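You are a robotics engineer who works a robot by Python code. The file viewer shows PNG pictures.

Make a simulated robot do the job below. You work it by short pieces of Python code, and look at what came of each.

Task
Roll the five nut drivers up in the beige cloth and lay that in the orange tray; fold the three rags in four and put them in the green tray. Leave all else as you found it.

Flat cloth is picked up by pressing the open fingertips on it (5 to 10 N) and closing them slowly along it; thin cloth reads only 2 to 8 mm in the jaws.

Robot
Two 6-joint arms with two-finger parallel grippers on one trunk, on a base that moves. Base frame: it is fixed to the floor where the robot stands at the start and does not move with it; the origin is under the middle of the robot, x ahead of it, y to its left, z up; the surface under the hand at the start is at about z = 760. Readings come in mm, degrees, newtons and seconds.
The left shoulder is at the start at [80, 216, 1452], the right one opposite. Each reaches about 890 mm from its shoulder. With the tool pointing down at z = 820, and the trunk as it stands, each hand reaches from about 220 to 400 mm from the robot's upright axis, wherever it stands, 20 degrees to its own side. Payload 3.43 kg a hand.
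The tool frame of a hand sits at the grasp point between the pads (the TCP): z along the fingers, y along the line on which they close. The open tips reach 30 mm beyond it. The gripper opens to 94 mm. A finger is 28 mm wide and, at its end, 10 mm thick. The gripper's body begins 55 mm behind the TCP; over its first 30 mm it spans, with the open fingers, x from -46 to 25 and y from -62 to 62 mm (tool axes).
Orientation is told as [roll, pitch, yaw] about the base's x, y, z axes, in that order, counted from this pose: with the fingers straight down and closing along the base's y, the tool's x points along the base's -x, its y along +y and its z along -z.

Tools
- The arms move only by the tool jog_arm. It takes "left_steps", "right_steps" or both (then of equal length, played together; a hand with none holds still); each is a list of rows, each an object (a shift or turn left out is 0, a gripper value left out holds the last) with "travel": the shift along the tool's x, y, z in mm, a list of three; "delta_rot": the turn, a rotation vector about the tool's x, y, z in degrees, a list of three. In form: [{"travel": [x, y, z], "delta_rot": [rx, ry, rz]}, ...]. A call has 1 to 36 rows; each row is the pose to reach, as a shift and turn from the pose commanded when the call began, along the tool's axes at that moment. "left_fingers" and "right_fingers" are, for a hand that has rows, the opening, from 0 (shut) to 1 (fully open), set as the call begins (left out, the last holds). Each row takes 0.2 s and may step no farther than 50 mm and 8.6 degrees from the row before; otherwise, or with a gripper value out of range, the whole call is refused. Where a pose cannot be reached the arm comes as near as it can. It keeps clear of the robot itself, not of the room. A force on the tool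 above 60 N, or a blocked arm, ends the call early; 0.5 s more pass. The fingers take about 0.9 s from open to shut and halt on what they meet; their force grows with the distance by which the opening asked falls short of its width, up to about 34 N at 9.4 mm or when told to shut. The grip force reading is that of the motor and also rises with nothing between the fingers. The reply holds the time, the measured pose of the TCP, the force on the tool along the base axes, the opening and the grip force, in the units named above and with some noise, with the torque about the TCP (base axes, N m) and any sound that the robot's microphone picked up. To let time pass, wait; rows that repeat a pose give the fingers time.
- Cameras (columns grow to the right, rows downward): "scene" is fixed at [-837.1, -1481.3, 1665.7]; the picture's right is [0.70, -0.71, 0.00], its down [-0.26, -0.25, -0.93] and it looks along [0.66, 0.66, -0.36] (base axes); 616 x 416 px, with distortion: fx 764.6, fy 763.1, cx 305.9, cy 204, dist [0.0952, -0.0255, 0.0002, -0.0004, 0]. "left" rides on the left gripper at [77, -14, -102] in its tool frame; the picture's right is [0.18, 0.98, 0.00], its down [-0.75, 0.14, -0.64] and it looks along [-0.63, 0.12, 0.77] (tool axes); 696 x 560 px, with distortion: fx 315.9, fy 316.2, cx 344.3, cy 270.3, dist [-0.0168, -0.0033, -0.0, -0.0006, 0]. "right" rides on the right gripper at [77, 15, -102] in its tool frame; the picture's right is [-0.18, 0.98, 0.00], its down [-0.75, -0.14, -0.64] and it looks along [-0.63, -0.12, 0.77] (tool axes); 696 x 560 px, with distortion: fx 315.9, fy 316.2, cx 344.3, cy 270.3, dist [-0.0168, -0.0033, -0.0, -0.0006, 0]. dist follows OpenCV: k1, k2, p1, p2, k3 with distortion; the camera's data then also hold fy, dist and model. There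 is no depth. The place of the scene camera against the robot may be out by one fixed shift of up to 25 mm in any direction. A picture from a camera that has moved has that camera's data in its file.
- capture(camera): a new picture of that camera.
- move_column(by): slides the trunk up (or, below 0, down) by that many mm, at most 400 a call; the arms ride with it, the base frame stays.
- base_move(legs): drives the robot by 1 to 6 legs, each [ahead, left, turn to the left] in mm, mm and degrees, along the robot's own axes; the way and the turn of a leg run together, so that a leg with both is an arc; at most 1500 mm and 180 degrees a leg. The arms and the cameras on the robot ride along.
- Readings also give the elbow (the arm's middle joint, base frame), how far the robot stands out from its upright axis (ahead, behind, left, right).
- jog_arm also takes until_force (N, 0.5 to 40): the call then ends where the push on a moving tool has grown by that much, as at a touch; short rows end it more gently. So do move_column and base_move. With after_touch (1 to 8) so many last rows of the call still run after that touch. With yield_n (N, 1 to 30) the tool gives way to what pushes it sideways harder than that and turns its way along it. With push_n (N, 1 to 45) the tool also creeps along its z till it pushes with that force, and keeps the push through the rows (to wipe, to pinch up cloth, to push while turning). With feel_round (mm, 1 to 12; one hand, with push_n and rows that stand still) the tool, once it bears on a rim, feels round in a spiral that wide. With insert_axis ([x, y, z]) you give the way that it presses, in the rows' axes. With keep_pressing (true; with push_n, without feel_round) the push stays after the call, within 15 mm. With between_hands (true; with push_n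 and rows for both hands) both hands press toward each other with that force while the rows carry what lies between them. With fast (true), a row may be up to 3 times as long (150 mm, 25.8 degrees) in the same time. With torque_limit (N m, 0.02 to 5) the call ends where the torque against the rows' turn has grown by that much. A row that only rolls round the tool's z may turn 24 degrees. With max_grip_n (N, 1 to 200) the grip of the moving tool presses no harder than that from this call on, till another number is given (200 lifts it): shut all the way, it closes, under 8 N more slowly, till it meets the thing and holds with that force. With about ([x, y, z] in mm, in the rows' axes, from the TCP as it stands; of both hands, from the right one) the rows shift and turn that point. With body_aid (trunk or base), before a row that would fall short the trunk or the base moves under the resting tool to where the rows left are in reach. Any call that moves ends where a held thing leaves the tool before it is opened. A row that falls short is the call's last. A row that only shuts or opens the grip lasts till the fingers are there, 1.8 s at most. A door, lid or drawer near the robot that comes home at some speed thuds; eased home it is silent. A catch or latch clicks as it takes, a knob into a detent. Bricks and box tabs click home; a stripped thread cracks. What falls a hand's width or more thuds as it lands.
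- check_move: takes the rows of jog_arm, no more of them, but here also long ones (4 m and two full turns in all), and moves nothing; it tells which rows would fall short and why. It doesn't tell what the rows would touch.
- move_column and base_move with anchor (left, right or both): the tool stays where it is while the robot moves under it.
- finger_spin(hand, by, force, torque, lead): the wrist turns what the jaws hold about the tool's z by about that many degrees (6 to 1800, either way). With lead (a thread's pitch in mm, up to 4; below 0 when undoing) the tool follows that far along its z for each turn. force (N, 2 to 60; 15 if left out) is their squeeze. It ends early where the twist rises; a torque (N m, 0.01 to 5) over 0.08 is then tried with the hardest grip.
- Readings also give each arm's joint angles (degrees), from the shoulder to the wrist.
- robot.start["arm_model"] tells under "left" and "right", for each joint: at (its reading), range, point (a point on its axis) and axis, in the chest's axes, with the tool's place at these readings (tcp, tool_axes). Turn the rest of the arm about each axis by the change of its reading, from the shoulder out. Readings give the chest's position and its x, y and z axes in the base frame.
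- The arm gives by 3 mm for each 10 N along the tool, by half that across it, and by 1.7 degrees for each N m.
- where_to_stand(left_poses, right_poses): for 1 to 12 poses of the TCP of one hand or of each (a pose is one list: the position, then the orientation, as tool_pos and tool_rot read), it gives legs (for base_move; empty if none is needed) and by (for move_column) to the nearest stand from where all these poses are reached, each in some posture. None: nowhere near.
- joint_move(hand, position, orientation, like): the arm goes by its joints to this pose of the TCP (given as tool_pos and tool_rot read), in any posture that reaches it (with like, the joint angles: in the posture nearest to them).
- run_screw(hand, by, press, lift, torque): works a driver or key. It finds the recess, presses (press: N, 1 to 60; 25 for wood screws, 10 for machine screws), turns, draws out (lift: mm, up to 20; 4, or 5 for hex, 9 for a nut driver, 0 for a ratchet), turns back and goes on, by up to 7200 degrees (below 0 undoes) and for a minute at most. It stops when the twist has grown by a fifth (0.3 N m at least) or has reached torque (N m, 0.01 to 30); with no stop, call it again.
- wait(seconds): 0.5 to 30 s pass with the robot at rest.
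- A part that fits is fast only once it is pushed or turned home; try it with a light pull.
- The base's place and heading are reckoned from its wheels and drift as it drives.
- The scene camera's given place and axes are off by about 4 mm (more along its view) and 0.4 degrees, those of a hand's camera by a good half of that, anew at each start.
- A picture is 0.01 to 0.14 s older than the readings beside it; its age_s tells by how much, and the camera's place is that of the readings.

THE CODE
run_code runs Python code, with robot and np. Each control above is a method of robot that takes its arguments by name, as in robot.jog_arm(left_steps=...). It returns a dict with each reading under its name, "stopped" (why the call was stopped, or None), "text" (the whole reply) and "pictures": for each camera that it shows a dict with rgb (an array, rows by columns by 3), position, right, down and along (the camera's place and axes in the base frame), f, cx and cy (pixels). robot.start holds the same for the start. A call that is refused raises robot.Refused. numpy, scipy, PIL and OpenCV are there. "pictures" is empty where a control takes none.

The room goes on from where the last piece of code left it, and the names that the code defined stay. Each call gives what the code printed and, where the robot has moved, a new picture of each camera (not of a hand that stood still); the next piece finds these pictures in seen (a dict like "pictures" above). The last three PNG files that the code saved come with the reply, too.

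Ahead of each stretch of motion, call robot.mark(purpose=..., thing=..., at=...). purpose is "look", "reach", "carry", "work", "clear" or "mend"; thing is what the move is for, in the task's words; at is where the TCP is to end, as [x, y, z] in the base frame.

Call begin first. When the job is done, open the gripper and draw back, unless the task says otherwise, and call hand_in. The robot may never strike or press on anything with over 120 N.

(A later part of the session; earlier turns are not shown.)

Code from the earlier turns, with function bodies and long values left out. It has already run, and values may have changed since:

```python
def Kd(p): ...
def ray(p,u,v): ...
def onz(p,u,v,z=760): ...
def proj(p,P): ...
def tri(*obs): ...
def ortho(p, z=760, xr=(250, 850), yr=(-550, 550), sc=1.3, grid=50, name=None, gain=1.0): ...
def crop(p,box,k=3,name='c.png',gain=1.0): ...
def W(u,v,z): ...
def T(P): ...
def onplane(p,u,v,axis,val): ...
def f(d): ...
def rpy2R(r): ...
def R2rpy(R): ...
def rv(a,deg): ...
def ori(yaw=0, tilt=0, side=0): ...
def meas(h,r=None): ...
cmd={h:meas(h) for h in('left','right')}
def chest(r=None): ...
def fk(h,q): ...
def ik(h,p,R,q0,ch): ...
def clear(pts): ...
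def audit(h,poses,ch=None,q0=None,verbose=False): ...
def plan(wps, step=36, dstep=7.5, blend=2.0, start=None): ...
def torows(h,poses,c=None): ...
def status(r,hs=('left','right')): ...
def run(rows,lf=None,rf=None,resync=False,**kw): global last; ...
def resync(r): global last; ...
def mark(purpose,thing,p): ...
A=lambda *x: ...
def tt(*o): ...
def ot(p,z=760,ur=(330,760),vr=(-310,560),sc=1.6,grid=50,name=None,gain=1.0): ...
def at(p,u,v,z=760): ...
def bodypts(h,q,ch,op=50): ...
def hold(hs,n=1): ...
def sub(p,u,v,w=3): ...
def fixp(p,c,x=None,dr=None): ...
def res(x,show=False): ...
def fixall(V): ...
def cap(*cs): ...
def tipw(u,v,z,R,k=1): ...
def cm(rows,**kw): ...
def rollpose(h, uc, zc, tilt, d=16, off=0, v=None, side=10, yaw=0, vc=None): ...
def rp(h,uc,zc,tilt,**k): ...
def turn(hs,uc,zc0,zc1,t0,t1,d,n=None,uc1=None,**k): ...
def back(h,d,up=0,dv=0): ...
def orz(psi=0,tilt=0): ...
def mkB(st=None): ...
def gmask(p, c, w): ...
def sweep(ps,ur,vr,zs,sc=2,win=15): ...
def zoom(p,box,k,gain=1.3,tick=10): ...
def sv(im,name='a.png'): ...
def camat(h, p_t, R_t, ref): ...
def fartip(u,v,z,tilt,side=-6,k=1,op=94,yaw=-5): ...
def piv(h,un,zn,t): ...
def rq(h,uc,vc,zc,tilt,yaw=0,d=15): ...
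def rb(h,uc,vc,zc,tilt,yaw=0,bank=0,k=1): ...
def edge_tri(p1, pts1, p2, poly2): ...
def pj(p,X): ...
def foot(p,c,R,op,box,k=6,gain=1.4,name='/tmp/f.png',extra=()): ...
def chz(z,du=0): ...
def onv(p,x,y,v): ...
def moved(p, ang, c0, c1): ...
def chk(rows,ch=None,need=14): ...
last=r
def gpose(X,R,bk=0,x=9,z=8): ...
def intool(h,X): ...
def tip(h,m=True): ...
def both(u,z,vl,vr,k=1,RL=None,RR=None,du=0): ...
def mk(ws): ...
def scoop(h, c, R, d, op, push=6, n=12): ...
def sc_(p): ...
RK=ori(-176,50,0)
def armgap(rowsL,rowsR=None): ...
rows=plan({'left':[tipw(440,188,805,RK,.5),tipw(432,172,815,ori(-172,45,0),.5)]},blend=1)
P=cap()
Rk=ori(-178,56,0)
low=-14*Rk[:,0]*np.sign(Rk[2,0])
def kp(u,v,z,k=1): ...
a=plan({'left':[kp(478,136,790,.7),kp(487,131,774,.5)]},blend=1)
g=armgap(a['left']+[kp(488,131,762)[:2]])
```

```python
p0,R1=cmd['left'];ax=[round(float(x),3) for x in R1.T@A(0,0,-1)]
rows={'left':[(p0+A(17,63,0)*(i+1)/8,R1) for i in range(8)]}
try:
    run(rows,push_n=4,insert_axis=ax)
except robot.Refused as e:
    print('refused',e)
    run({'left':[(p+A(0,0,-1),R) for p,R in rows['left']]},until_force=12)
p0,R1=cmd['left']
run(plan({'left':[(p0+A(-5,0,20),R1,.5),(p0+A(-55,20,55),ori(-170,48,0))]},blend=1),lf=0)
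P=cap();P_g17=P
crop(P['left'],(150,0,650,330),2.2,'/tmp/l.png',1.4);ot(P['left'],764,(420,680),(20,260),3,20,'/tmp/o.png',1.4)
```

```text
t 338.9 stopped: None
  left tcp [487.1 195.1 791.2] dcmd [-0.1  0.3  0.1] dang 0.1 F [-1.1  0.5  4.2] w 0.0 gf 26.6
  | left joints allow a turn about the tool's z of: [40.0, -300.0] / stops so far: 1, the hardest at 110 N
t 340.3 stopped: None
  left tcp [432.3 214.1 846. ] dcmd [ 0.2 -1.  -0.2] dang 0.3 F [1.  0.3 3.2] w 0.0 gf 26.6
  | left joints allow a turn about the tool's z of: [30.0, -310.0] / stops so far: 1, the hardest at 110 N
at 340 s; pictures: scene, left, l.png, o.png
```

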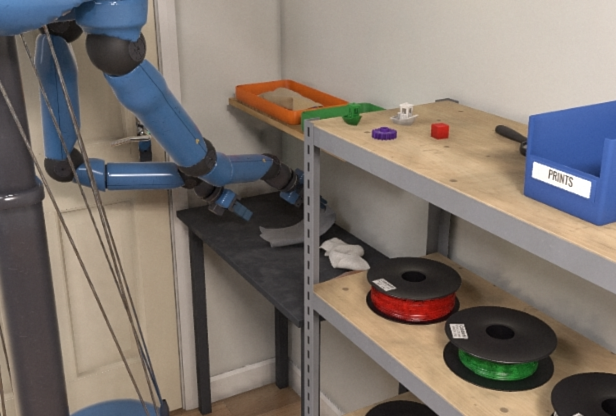

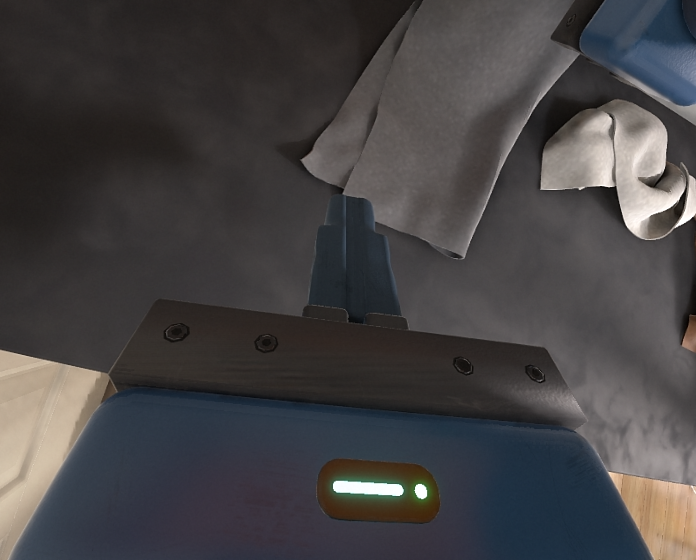

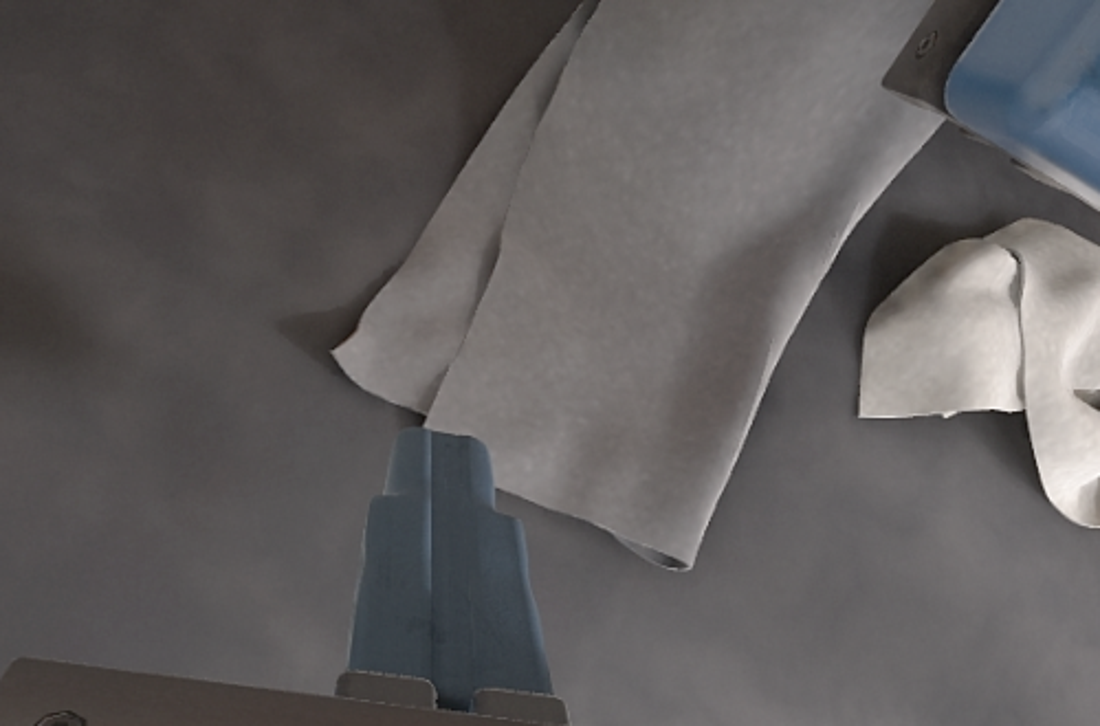

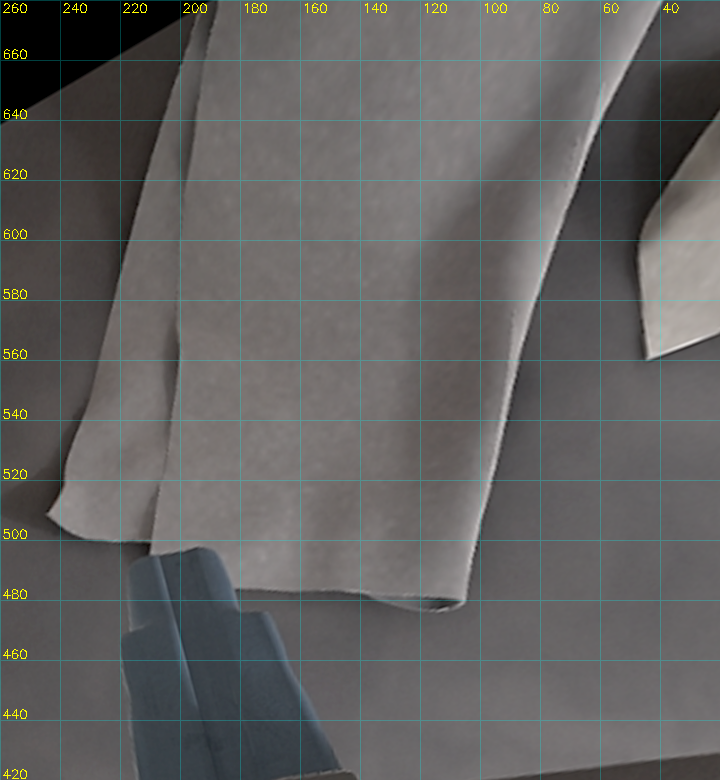

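```python
Rk=rv([0,0,1],-10)@ori(-180,54,0);low=-14*Rk[:,0]*np.sign(Rk[2,0]);dv=A(0.174,0.985,0)
c=A(522,229,0)-28*dv
a=plan({'left':[kp(c[0]-8,c[1],790,.7),kp(c[0],c[1],773,.5)]},blend=1)
g=armgap(a['left']+[kp(c[0],c[1],762)[:2]]);print(g,c)
if chk(a) and g>10:
    mark('mend','grey rag',kp(c[0],c[1],762)[0])
    run(a,lf=56)
    run({'left':[kp(c[0],c[1],z)[:2] for z in(768,764.5,762.5,761.5)]},until_force=5)
    print('lowest point',tip('left')+low)
    p0,R1=cmd['left'];ax=[round(float(x),3) for x in R1.T@A(0,0,-1)]
    run(hold(['left'],2),push_n=5,insert_axis=ax);p0,R1=cmd['left']
    run({'left':[(p0+16*dv*min(1,(i+1)/10),R1) for i in range(13)]},lf=24,push_n=5,insert_axis=ax,max_grip_n=7.5)
    P=cap('left');crop(P['left'],(150,0,650,330),2.2,'/tmp/l.png',1.4)
```

```text
41 [517.1 201.4   0. ]
left rows 6 ikerr 0.0 limit margin(deg,joint,row) ((-1.8), 6, 4) maxdq 9 {'table': 37} qend [ -12.1   -0.5    0.    76.    -5.2  -21.6 -173.8]
t 342.0 stopped: None
  left tcp [501.  204.2 802.3] dcmd [-0.3  0.   0.3] dang 0.3 F [-0.3  0.7  3.2] w 56.3 gf 0.1
  | left joints allow a turn about the tool's z of: [0.0, -340.0] / stops so far: 1, the hardest at 110 N
t 343.1 stopped: None
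  left tcp [501.3 203.8 791.1] dcmd [ 0.  -0.4  0.6] dang 0.3 F [ 0.2 -0.   5.9] w 56.3 gf 0.5
  | left joints allow a turn about the tool's z of: [0.0, -340.0] / stops so far: 1, the hardest at 110 N
lowest point [517.2 201.1 762.2]
t 343.7 stopped: None
  left tcp [501.2 203.8 791. ] dcmd [-0.1 -0.4  0.5] dang 0.3 F [ 0.3 -0.   6.1] w 56.3 gf 0.0
  | left joints allow a turn about the tool's z of: [0.0, -340.0] / stops so far: 1, the hardest at 110 N
t 345.3 stopped: None
  left tcp [502.1 209.3 791.2] dcmd [ -1.9 -10.2   0.2] dang 0.5 F [-0.2 -0.7  3.8] w 35.7 gf 0.7
  | left hand out of reach, approached as far as the arm can: row 5 (row 5: joint 6 at its end (1 is at the shoulder); short by 1.0 mm and 0.0 degrees) / left joints allow a turn about the tool's z of: [0.0, -350.0] / stops so far: 1, the hardest at 110 N
at 345 s; pictures: scene, left, l.png
```

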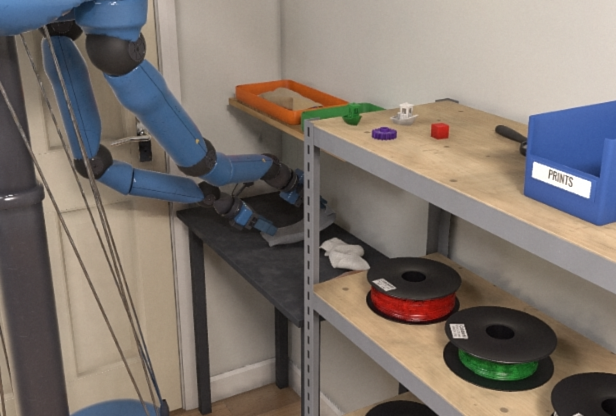

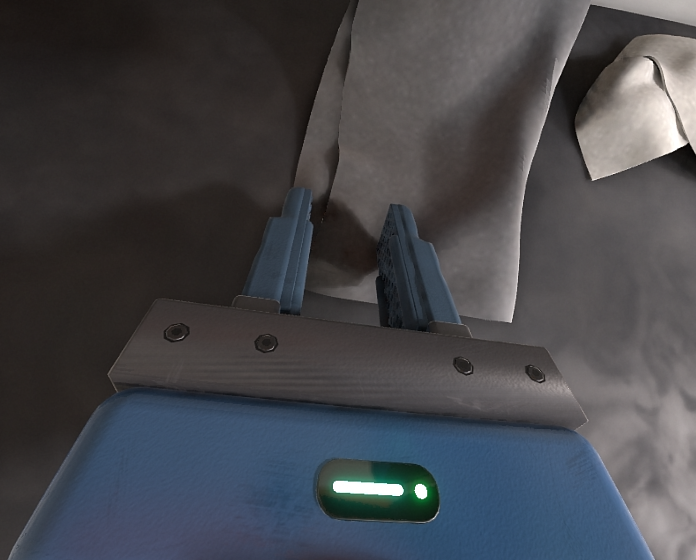

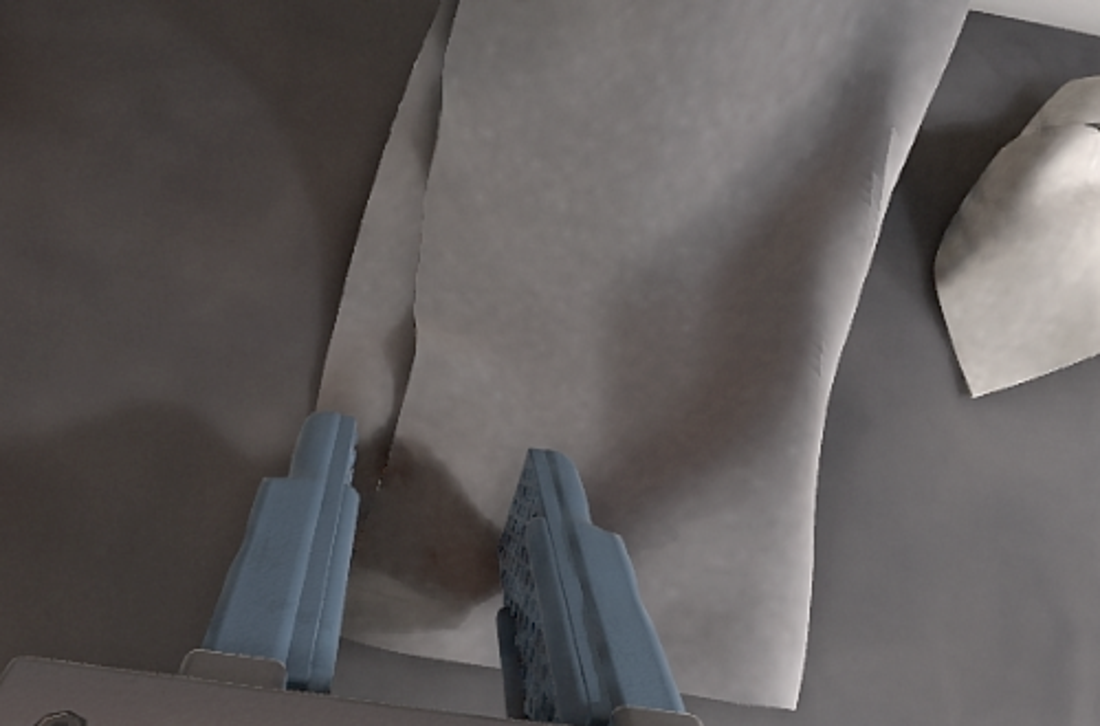

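```python
p0,R1=cmd['left']
a=plan({'left':[(p0+A(-3,0,16),ori(-180,54,0),.5),(p0+A(-50,25,55),ori(-168,48,0))]},blend=1)
chk(a);run(a,max_grip_n=200)
P=cap();P_g18=P
crop(P['left'],(150,0,650,330),2.2,'/tmp/l.png',1.4);ot(P['left'],764,(420,680),(40,280),3,20,'/tmp/o.png',1.4)
```

```text
left rows 6 ikerr 0.0 limit margin(deg,joint,row) ((4.9), 6, 0) maxdq 12 {'table': 29} qend [ -13.4   -9.     0.    96.   -15.6  -40.9 -146.8]
t 347.1 stopped: None
  left tcp [452.6 236.6 846.4] dcmd [0.4 2.3 0.2] dang 0.5 F [1.7 1.  1.9] w 22.6 gf 0.0
  | left joints allow a turn about the tool's z of: [20.0, -320.0] / stops so far: 1, the hardest at 110 N
at 347 s; pictures: scene, left, l.png, o.png
```

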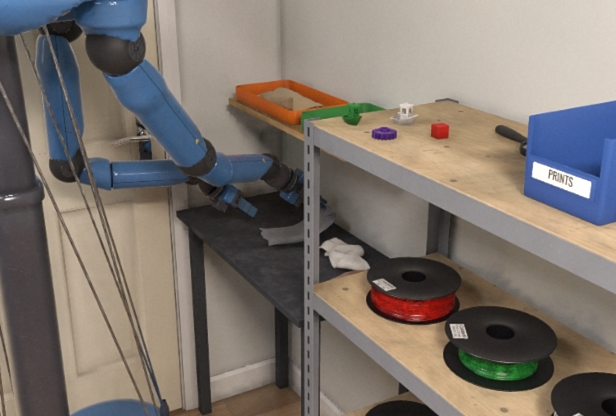

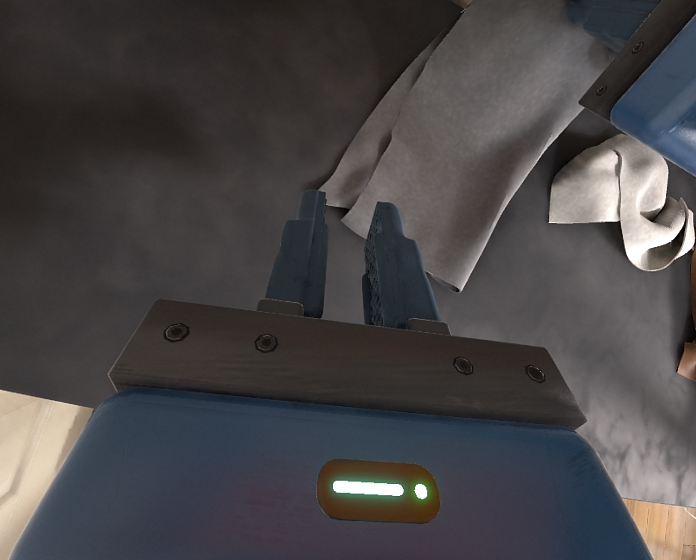

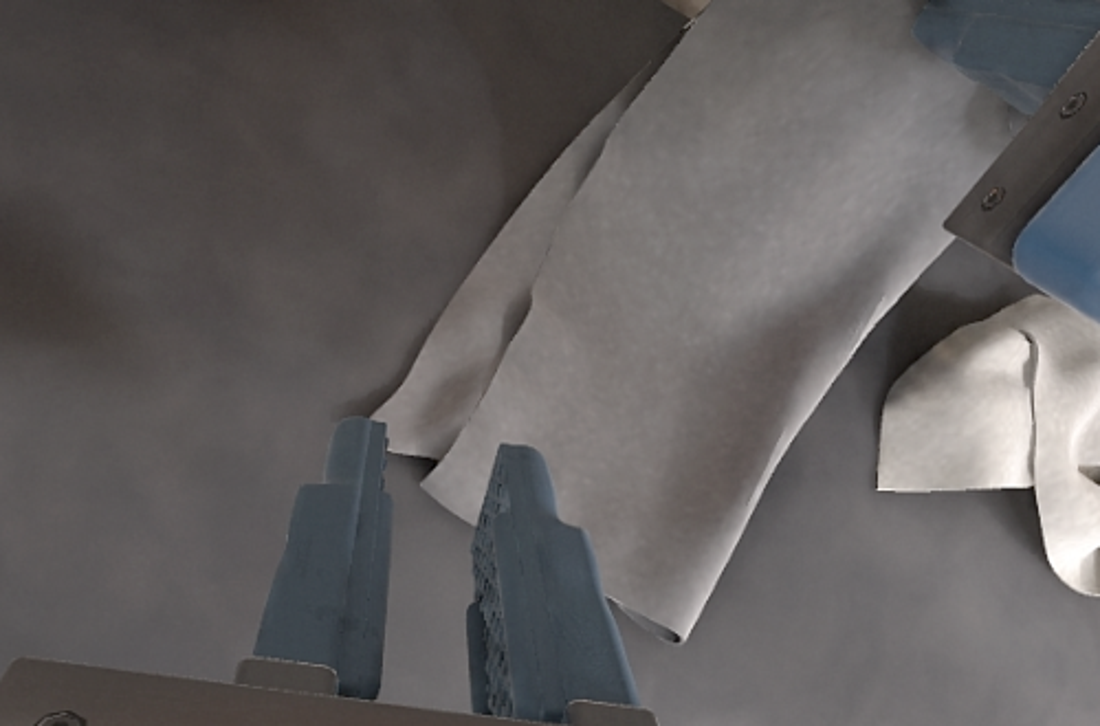

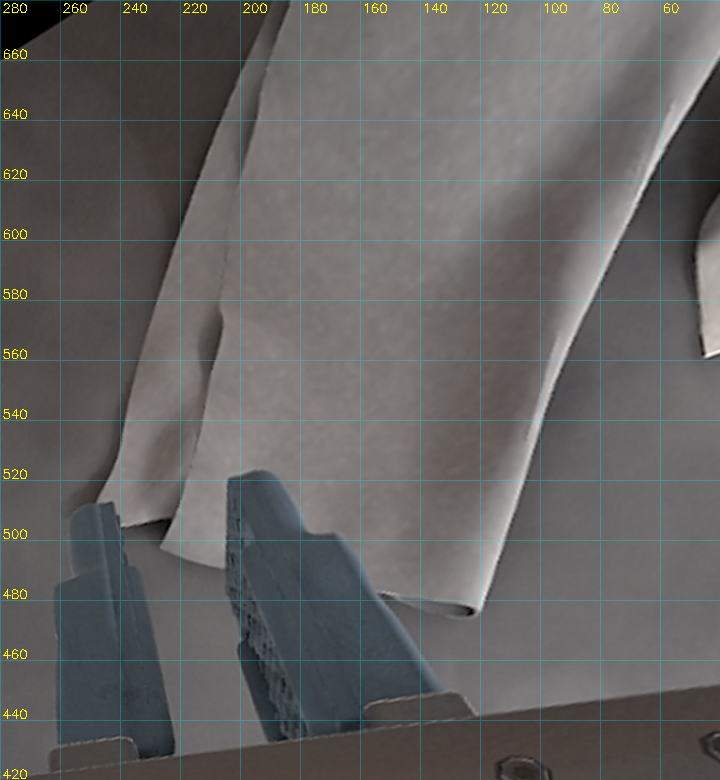

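```python
def oz(az,yaw,tilt): return rv([0,0,1],az)@ori(yaw,tilt,0)
RLv=rv([0,0,1],-28)@ori(-160,45,0)
wp={'right':[tipw(628,143,856,oz(-8,-90,48),.6),tipw(588,159,833,oz(-13,-90,35),.6),tipw(552,169,803,oz(-15,-90,20),.6),tipw(534,174,781,oz(-15,-90,8),.5)],
    'left':[tipw(455,275,850,rv([0,0,1],-8)@ori(-165,47,0)),tipw(440,300,860,RLv),tipw(440,300,860,RLv),tipw(440,300,860,RLv)]}
rows=plan(wp,blend=2)
g=armgap(rows['left'],rows['right']);print(g)
chk({'right':[tipw(531,175,764,oz(-15,-90,5))[:2]]})
if chk(rows) and cm(rows) and g>12:
    mark('work','grey rag',rows['right'][-1][0])
    run(rows)
    P=cap();P_g19=P
    crop(P['left'],(150,0,696,400),2,'/tmp/l.png',1.4);crop(P['right'],(0,0,696,400),1.6,'/tmp/r.png',1.4);sv(zoom(P['scene'],(220,170,350,290),7,1.4),'/tmp/s.png')
```

```text
77
right rows 1 ikerr 21.5 limit margin(deg,joint,row) ((10.5), 3, 0) maxdq 37 {'shelf': 51} qend [-31.8  49.1   0.   12.5  -4.2 -54.4 138.6]
right rows 14 ikerr 10.4 limit margin(deg,joint,row) ((10.5), 3, 12) maxdq 11 {'shelf': 41} qend [-32.4  50.1   0.   12.5  -6.9 -55.6 140.6]
left rows 14 ikerr 0.0 limit margin(deg,joint,row) ((-37.7), 6, 7) maxdq 14 {'handle': 56} qend [  15.   -10.6    0.   105.2   32.7  -62.6 -209.7]
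left hand would fall short: row 3, 4, 5, 6, 7, 8, 9, 10, 11, 12, 13, 14 (row 3: joint 6 at its end (1 is at the shoulder); short by 5.0 mm and 1.0 degrees; another posture of the arm reaches the last pose; with body_aid the robot looks for a place from which the rows are in reach)
right hand would fall short: row 12, 13, 14 (row 12: the arm is stretched; short by 6.0 mm and 3.0 degrees; the last pose is in reach with the trunk moved by -150.0 mm; with body_aid the robot looks for a place from which the rows are in reach)
at 347 s; pictures: scene
```

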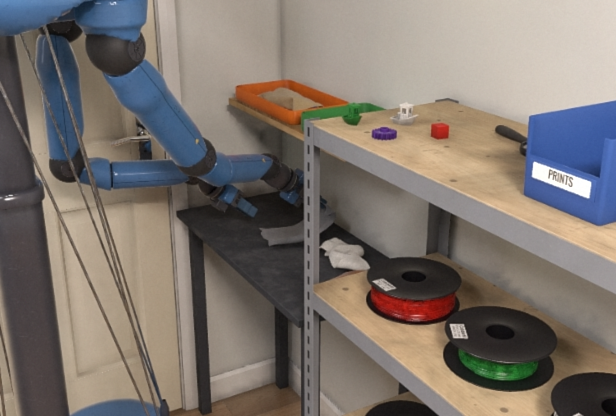

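```python
RLv=ori(-105,25,-10)
wp['left']=[tipw(460,280,850,ori(-150,42,-3)),tipw(465,325,860,ori(-120,30,-8)),tipw(465,340,860,RLv),tipw(465,340,860,RLv)]
rows=plan(wp,blend=2)
ok=chk(rows,chz(1320)) and chk({'right':[tipw(531,175,764,oz(-15,-90,5))[:2]]},chz(1320))
if ok:
    mark('work','grey rag',rows['right'][-1][0])
    r=robot.move_column(by=-80,anchor='both');resync(r)
    rows=plan(wp,blend=2);g=armgap(rows['left'],rows['right']);print(g)
    if chk(rows) and cm(rows) and g>12:
        run(rows)
        P=cap();P_g19=P
        crop(P['left'],(150,0,696,400),2,'/tmp/l.png',1.4);crop(P['right'],(0,0,696,400),1.6,'/tmp/r.png',1.4);sv(zoom(P['scene'],(220,170,350,290),7,1.4),'/tmp/s.png')
```

```text
right rows 16 ikerr 0.0 limit margin(deg,joint,row) ((30.8), 6, 7) maxdq 21 {'shelf': 47} qend [-32.5  41.    0.   45.3  -6.  -80.9 137.9]
left rows 16 ikerr 0.0 limit margin(deg,joint,row) ((20.6), 6, 0) maxdq 16 {} qend [  12.5    3.8    0.   112.7   15.   -93.9 -115.4]
right rows 1 ikerr 0.0 limit margin(deg,joint,row) ((34.4), 3, 0) maxdq 42 {} qend [-31.9  44.2   0.   36.4  -3.7 -77.2 137.3]
t 348.7 stopped: None
  left tcp [452.2 236.8 846.2] dcmd [0. 0. 0.] dang 0.0 F [-0.2  0.4  1.6] w 22.6 gf 0.1
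  right tcp [628.  128.9 872.4] dcmd [0. 0. 0.] dang 0.0 F [ 0.5 -1.7  0.8] w 4.3 gf 34.3
  | stops so far: 1, the hardest at 110 N
  base [-64.4  88. ] -15.3 chest [ -67.4   89.1 1320.2]
71
right rows 16 ikerr 0.0 limit margin(deg,joint,row) ((30.8), 6, 7) maxdq 4 {'shelf': 47} qend [-32.5  41.1   0.   45.2  -5.9 -80.8 137.9]
left rows 16 ikerr 0.0 limit margin(deg,joint,row) ((19.4), 6, 0) maxdq 5 {} qend [  12.4    3.9    0.   112.6   15.   -93.8 -115.4]
every row is in reach
t 352.2 stopped: None
  right tcp [529.9 174.4 810.3] dcmd [-0.  -0.7 -0.4] dang 0.3 F [0.2 0.3 1.4] w 4.1 gf 33.9
  left tcp [452.6 344.5 886.8] dcmd [ 0.1 -0.7  0. ] dang 0.2 F [-2.3  0.5  2.6] w 22.6 gf 0.1
  | left joints allow a turn about the tool's z of: [50.0, -280.0] / right joints allow a turn about the tool's z of: [30.0, -310.0] / stops so far: 1, the hardest at 110 N
at 352 s; pictures: scene, right, left, l.png, r.png, s.png
```

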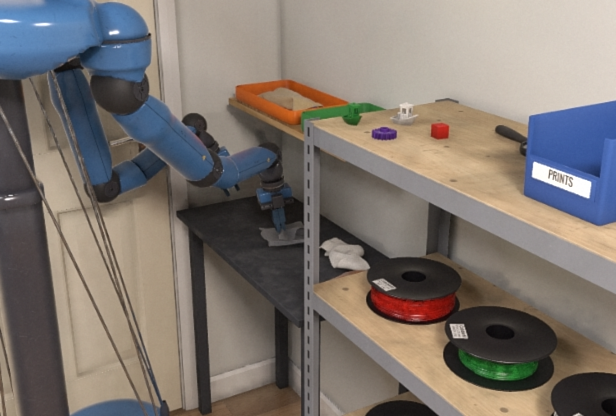

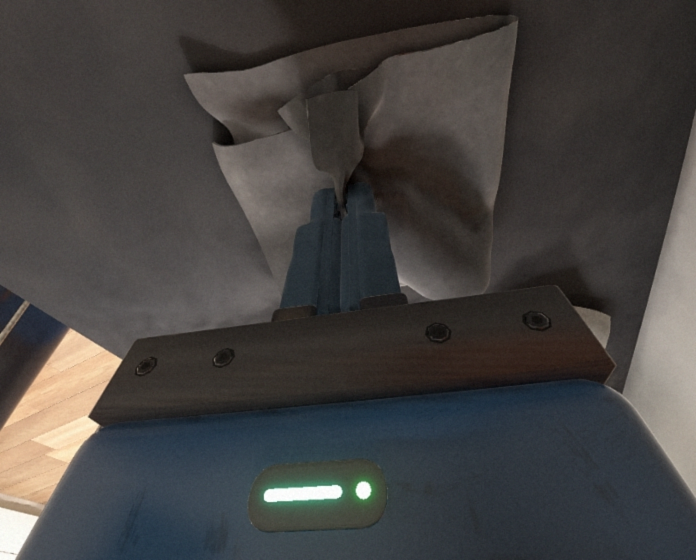

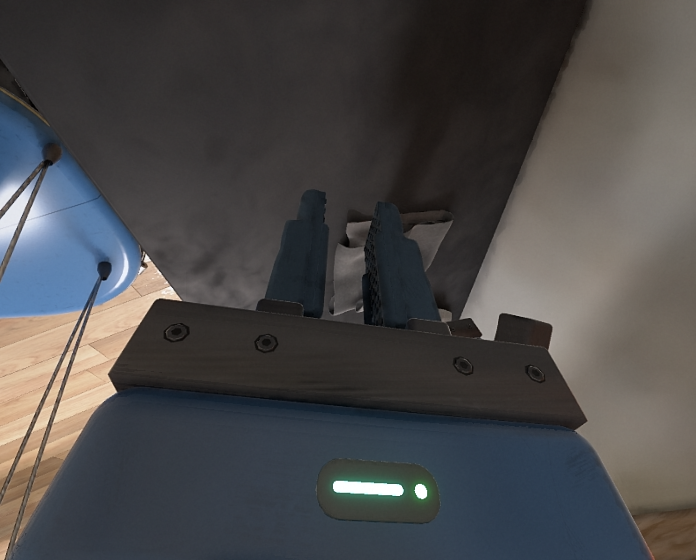

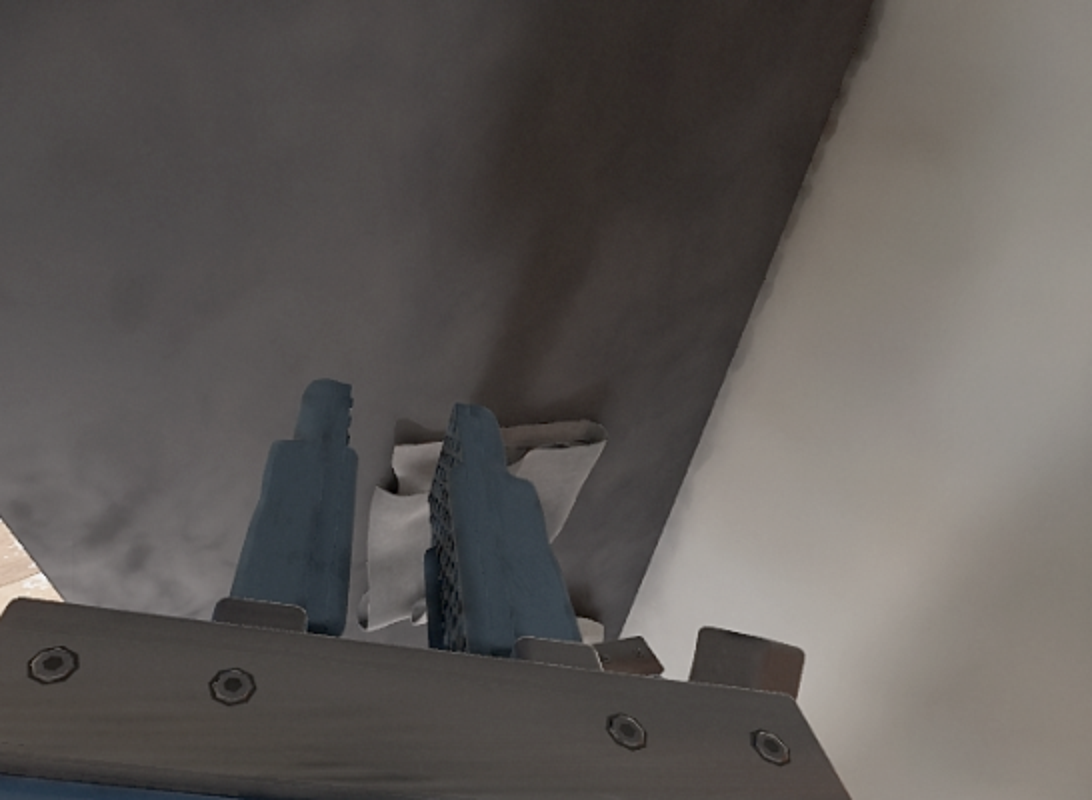

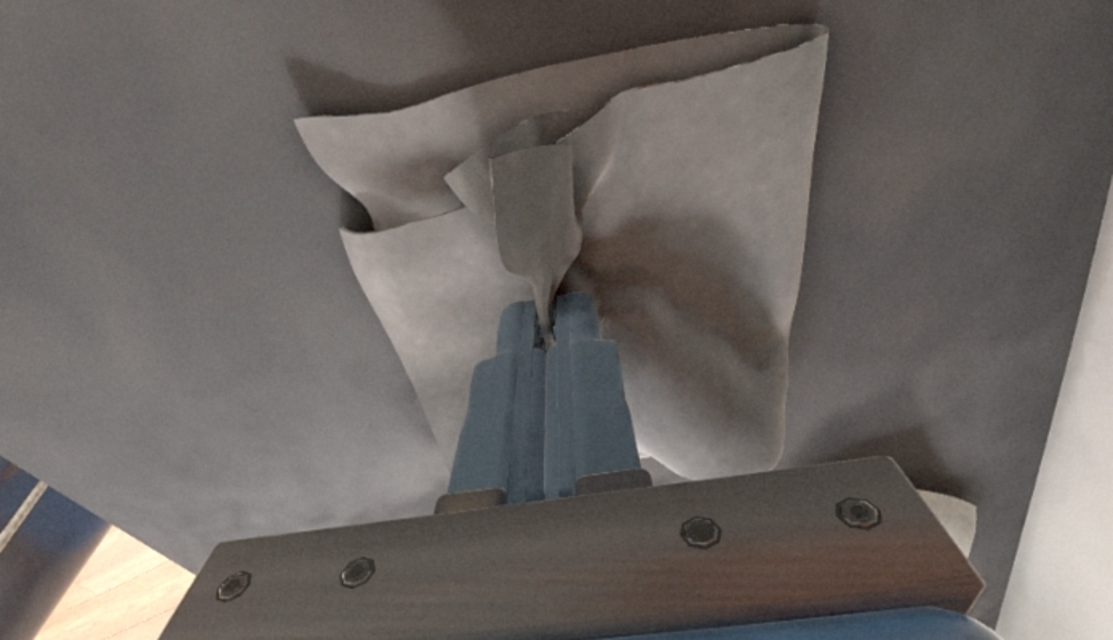

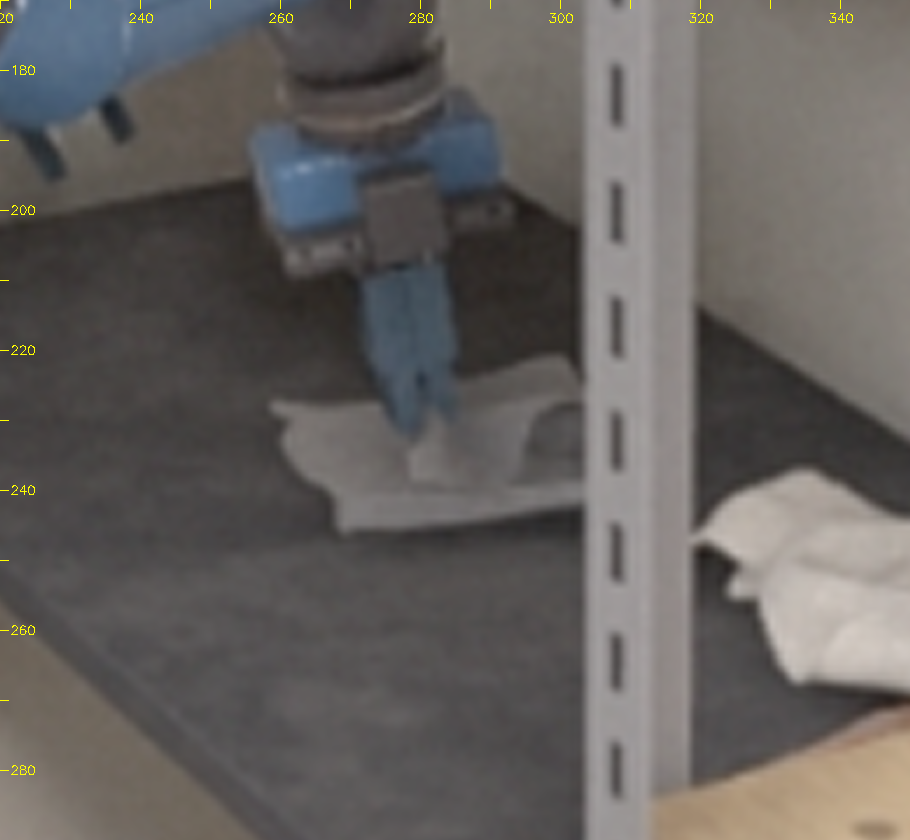

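```python
ax_=A(np.cos(np.radians(-15)),np.sin(np.radians(-15)),0);lat=A(-ax_[1],ax_[0],0)
R5=oz(-15,-90,5);t0=A(534,174,781)
rows={'right':[tipw(*(t0+lat*3-ax_*d+A(0,0,z)),R5)[:2] for d,z in[(2,-2),(6,-3),(14,-2),(22,0),(26,6)]]}
mark('clear','grey rag',rows['right'][-1][0])
run({'right':rows['right'][:1]})
run({'right':rows['right'][1:]},rf=56,max_grip_n=200)
P=cap();P_g20=P
crop(P['right'],(100,0,600,330),2.2,'/tmp/r.png',1.4);sv(zoom(P['scene'],(240,195,320,260),11,1.4),'/tmp/s.png');ot(P['right'],766,(440,660),(60,290),3.4,20,'/tmp/o.png',1.4)
```

```text
t 352.8 stopped: None
  right tcp [530.8 177.5 807.7] dcmd [ 0.5 -0.6 -1.2] dang 0.3 F [ 0.3 -1.3 -0.5] w 4.1 gf 33.9
  | right joints allow a turn about the tool's z of: [30.0, -310.0] / stops so far: 1, the hardest at 110 N
t 354.0 stopped: None
  right tcp [506.5 183.7 816.4] dcmd [-0.6 -0.6 -0.5] dang 0.3 F [ 0.5 -1.5 -0.1] w 56.0 gf 0.0
  | right joints allow a turn about the tool's z of: [30.0, -310.0] / stops so far: 1, the hardest at 110 N
at 354 s; pictures: scene, right, r.png, s.png, o.png
```

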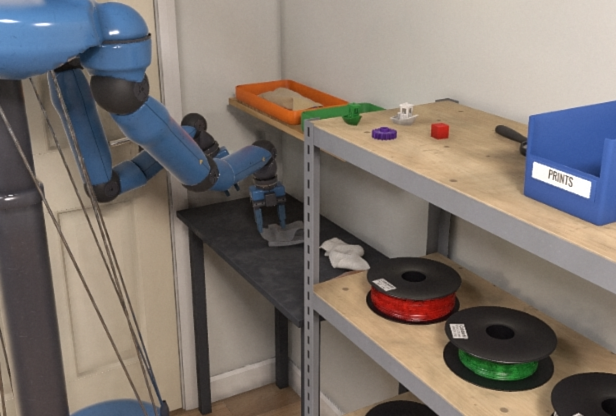

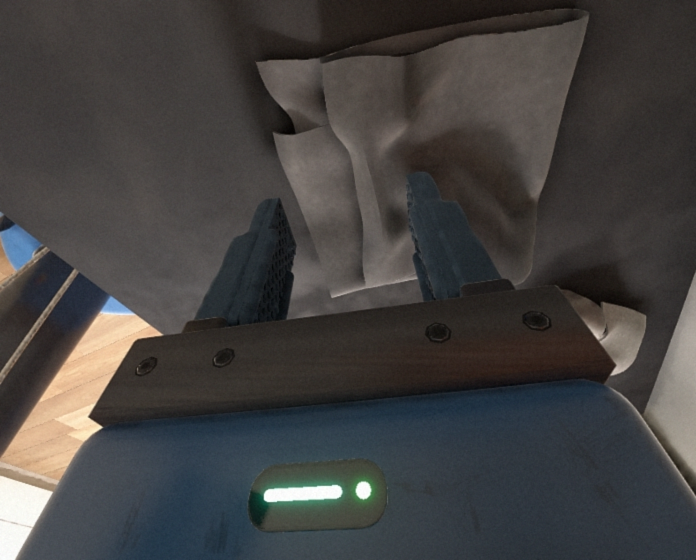

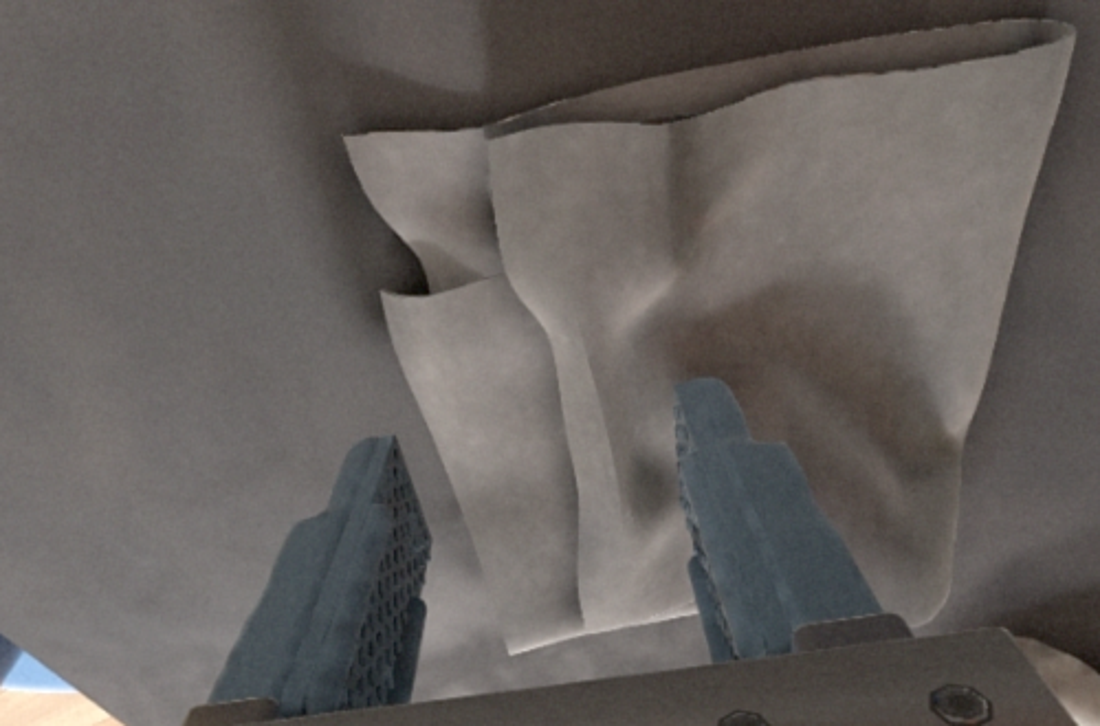

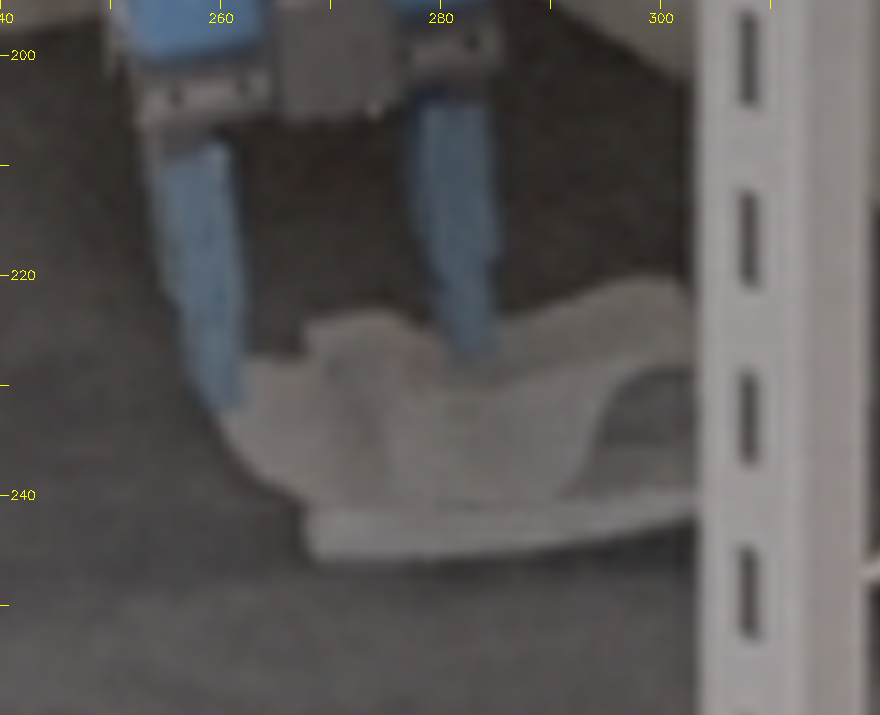

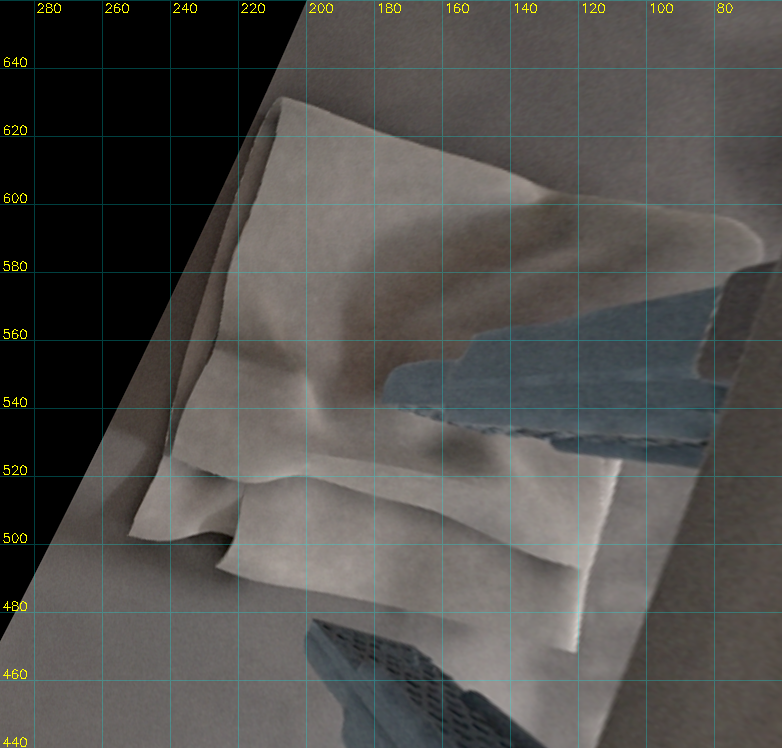

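```python
def scoop4(h,c,az,yaw,op,shift,th=3.6,push=6,wend=11):
    d=A(np.cos(np.radians(az)),np.sin(np.radians(az)),0)
    tl=lambda w: np.degrees(np.arcsin(th/(max(w,8)+10)))
    R_=oz(az,yaw,tl(op));key='lf' if h=='left' else 'rf'
    run(plan({h:[tipw(c[0],c[1],778,R_,.5)]},blend=1),**{key:op})
    run({h:[tipw(c[0],c[1],z,R_)[:2] for z in(771,766,763.5)]},until_force=6)
    run(hold([h],4),push_n=push)
    t0=tip(h,False);n=int((op-wend)/2.5)
    rows={h:[tipw(*(t0+d*shift*min(1,(i+1)/n)),oz(az,yaw,tl(op-2.5*i)))[:2] for i in range(n+2)]}
    run(rows,**{key:0},push_n=push,max_grip_n=7.5)
mark('work','grey rag',(519,170,793))
scoop4('right',A(508,173,0),-15,-90,62,12)
P=cap();P_g21=P
crop(P['right'],(100,0,600,330),2.2,'/tmp/r.png',1.4);sv(zoom(P['scene'],(240,195,320,260),11,1.4),'/tmp/s.png');crop(P['left'],(250,150,550,350),3.5,'/tmp/l.png',1.6)
```

```text
t 355.0 stopped: None
  right tcp [506.4 173.5 807.3] dcmd [-0.2  0.1 -0.7] dang 0.4 F [0.5 0.  2.1] w 61.8 gf 0.0
  | right joints allow a turn about the tool's z of: [30.0, -310.0] / stops so far: 1, the hardest at 110 N
t 356.0 stopped: None
  right tcp [506.8 173.5 793.3] dcmd [ 0.2  0.1 -0.2] dang 0.5 F [ 1.5 -1.7  1. ] w 61.8 gf 0.2
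  | right joints allow a turn about the tool's z of: [30.0, -310.0] / stops so far: 1, the hardest at 110 N
t 357.4 stopped: None
  right tcp [507.  173.  791.4] dcmd [ 0.4 -0.4 -2.1] dang 0.1 F [ 0.5 -1.4  5.3] w 61.8 gf 0.0
  | right joints allow a turn about the tool's z of: [30.0, -310.0] / stops so far: 1, the hardest at 110 N
t 363.0 stopped: None
  right tcp [513.1 172.1 791.7] dcmd [-1.6  1.1  0.8] dang 0.2 F [-4.  -0.9  8.3] w 11.9 gf 7.4
  | right joints allow a turn about the tool's z of: [30.0, -310.0] / stops so far: 1, the hardest at 110 N
at 363 s; pictures: scene, right, r.png, s.png, l.png
```

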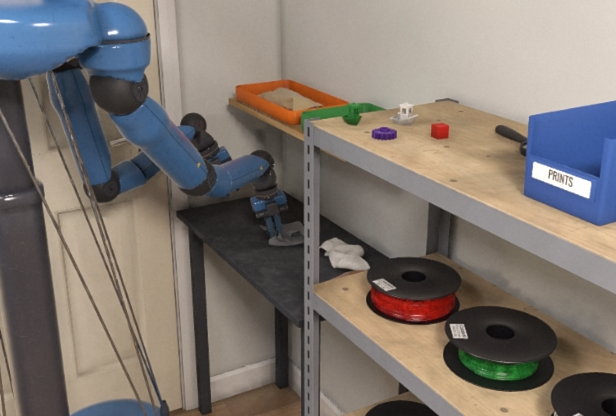

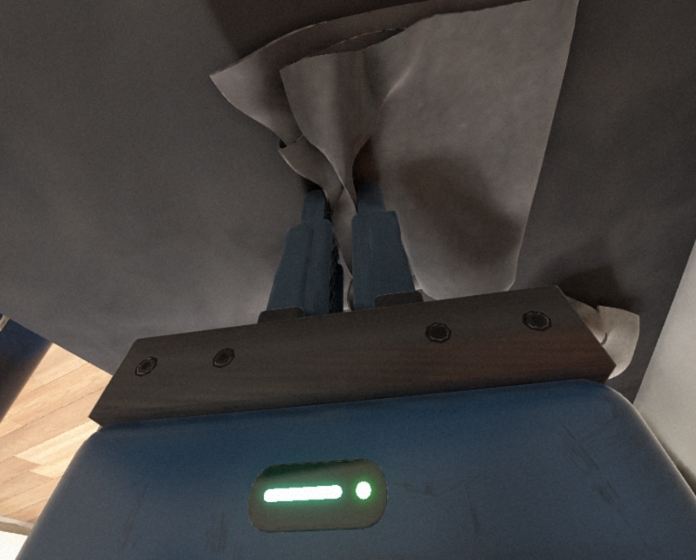

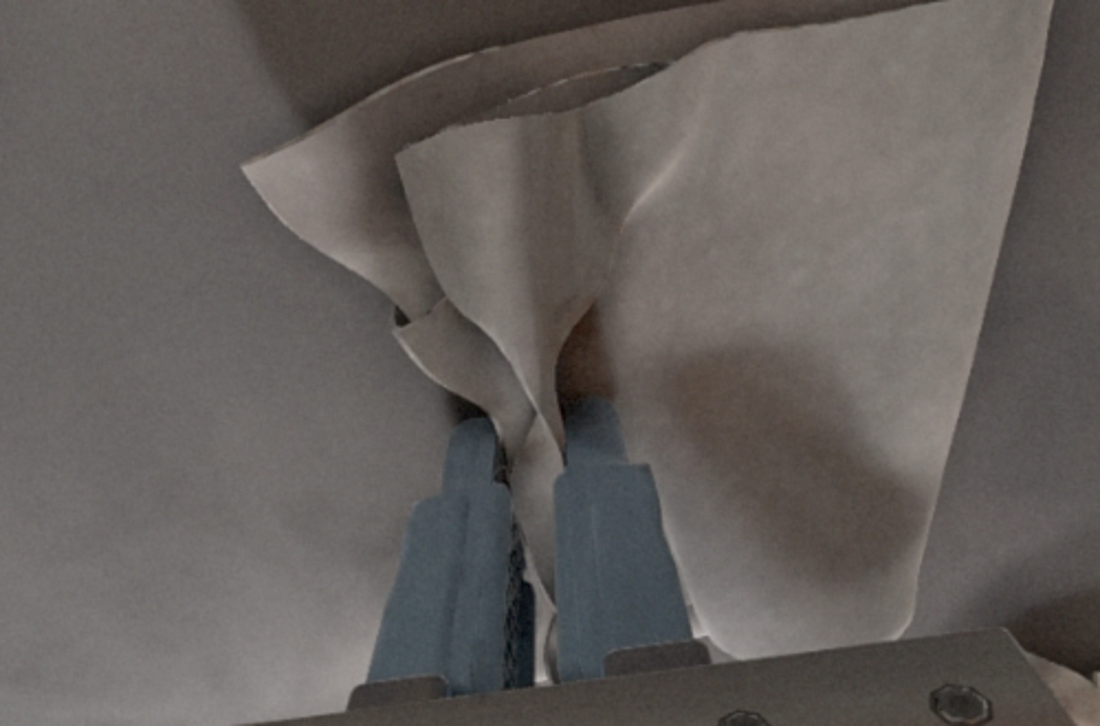

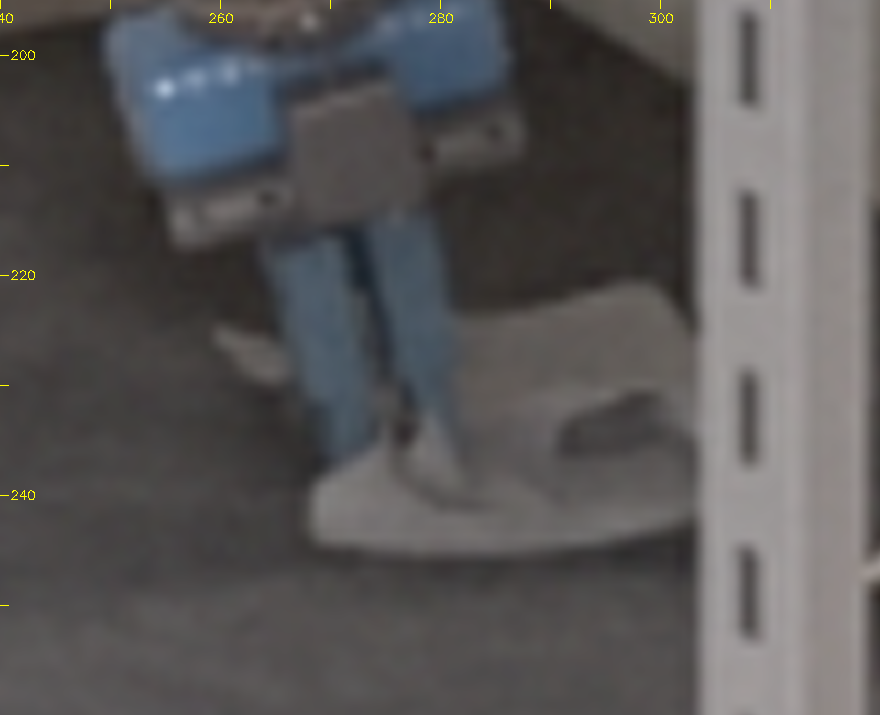

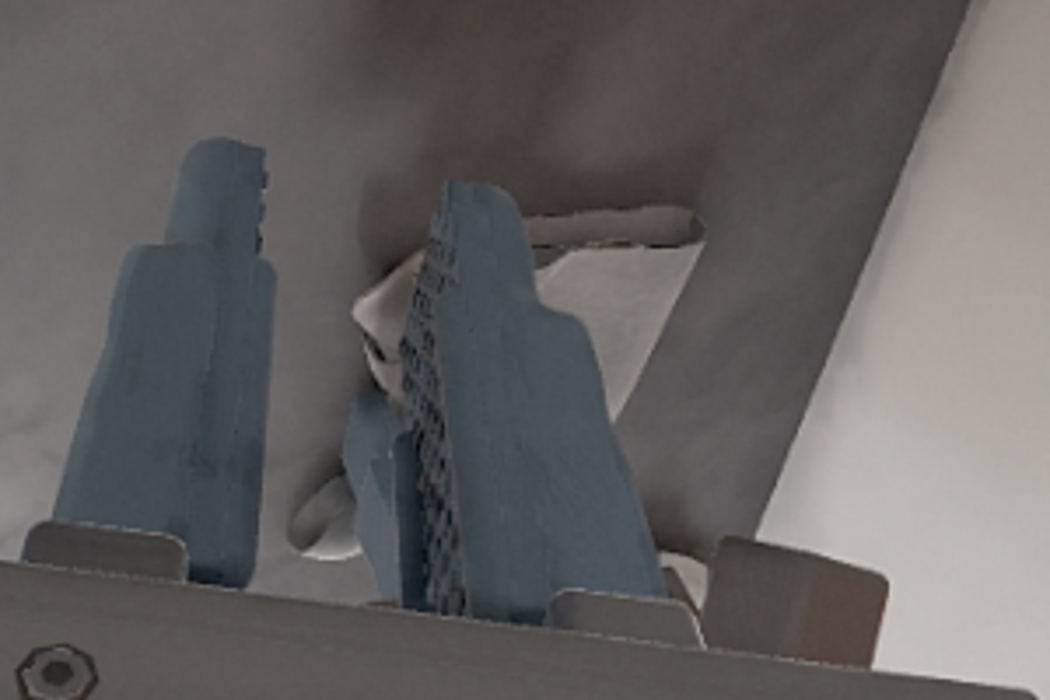

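```python
run(hold(['right'],4),rf=0,push_n=6,max_grip_n=14)
t0=tip('right',False)
wp={'right':[tipw(t0[0],t0[1],790,oz(-15,-90,10),.5),tipw(500,160,850,oz(-10,-90,24),.8),tipw(450,70,915,ori(-90,36,0)),tipw(440,-20,960,ori(-90,40,0))],
    'left':[cmd['left'],cmd['left'],tipw(430,320,862,ori(-95,25,-5)),tipw(415,300,865,ori(-90,25,0))]}
rows=plan(wp,blend=2);g=armgap(rows['left'],rows['right']);print(g)
if last['right_grip_width']>4.5 and chk(rows) and cm(rows) and g>12:
    mark('carry','grey rag',rows['right'][-1][0])
    run(rows)
    P=cap();P_g22=P
    crop(P['right'],(100,0,600,330),2.2,'/tmp/r.png',1.4);sv(zoom(P['scene'],(220,140,340,260),7,1.3),'/tmp/s.png')
```

```text
t 364.0 stopped: None
  right tcp [513.4 171.8 791.6] dcmd [ 0.3 -0.2 -0.1] dang 0.3 F [-3.  -0.5  5. ] w 11.3 gf 11.4
  | right joints allow a turn about the tool's z of: [30.0, -310.0] / stops so far: 1, the hardest at 110 N
36
right rows 13 ikerr 0.0 limit margin(deg,joint,row) ((15.5), 3, 12) maxdq 10 {'shelf': 48} qend [-21.2  -0.3   0.  131.5 -13.3 -93.1 105.7]
left rows 13 ikerr 0.0 limit margin(deg,joint,row) ((21.1), 5, 12) maxdq 4 {} qend [ -0.6  -4.7   0.  123.5  -0.3 -93.9 -89.3]
every row is in reach
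t 367.1 stopped: None
  right tcp [419.4 -20.1 979.3] dcmd [-1.3 -0.1 -3.7] dang 0.4 F [-0.3 -0.2  2. ] w 9.9 gf 12.6
  left tcp [402.3 299.3 892.6] dcmd [ 0.  -0.7  0.4] dang 0.1 F [-1.6  2.1  1.4] w 22.6 gf 0.0
  | left joints allow a turn about the tool's z of: [80.0, -260.0] / right joints allow a turn about the tool's z of: [60.0, -270.0] / stops so far: 1, the hardest at 110 N
at 367 s; pictures: scene, right, left, r.png, s.png
```

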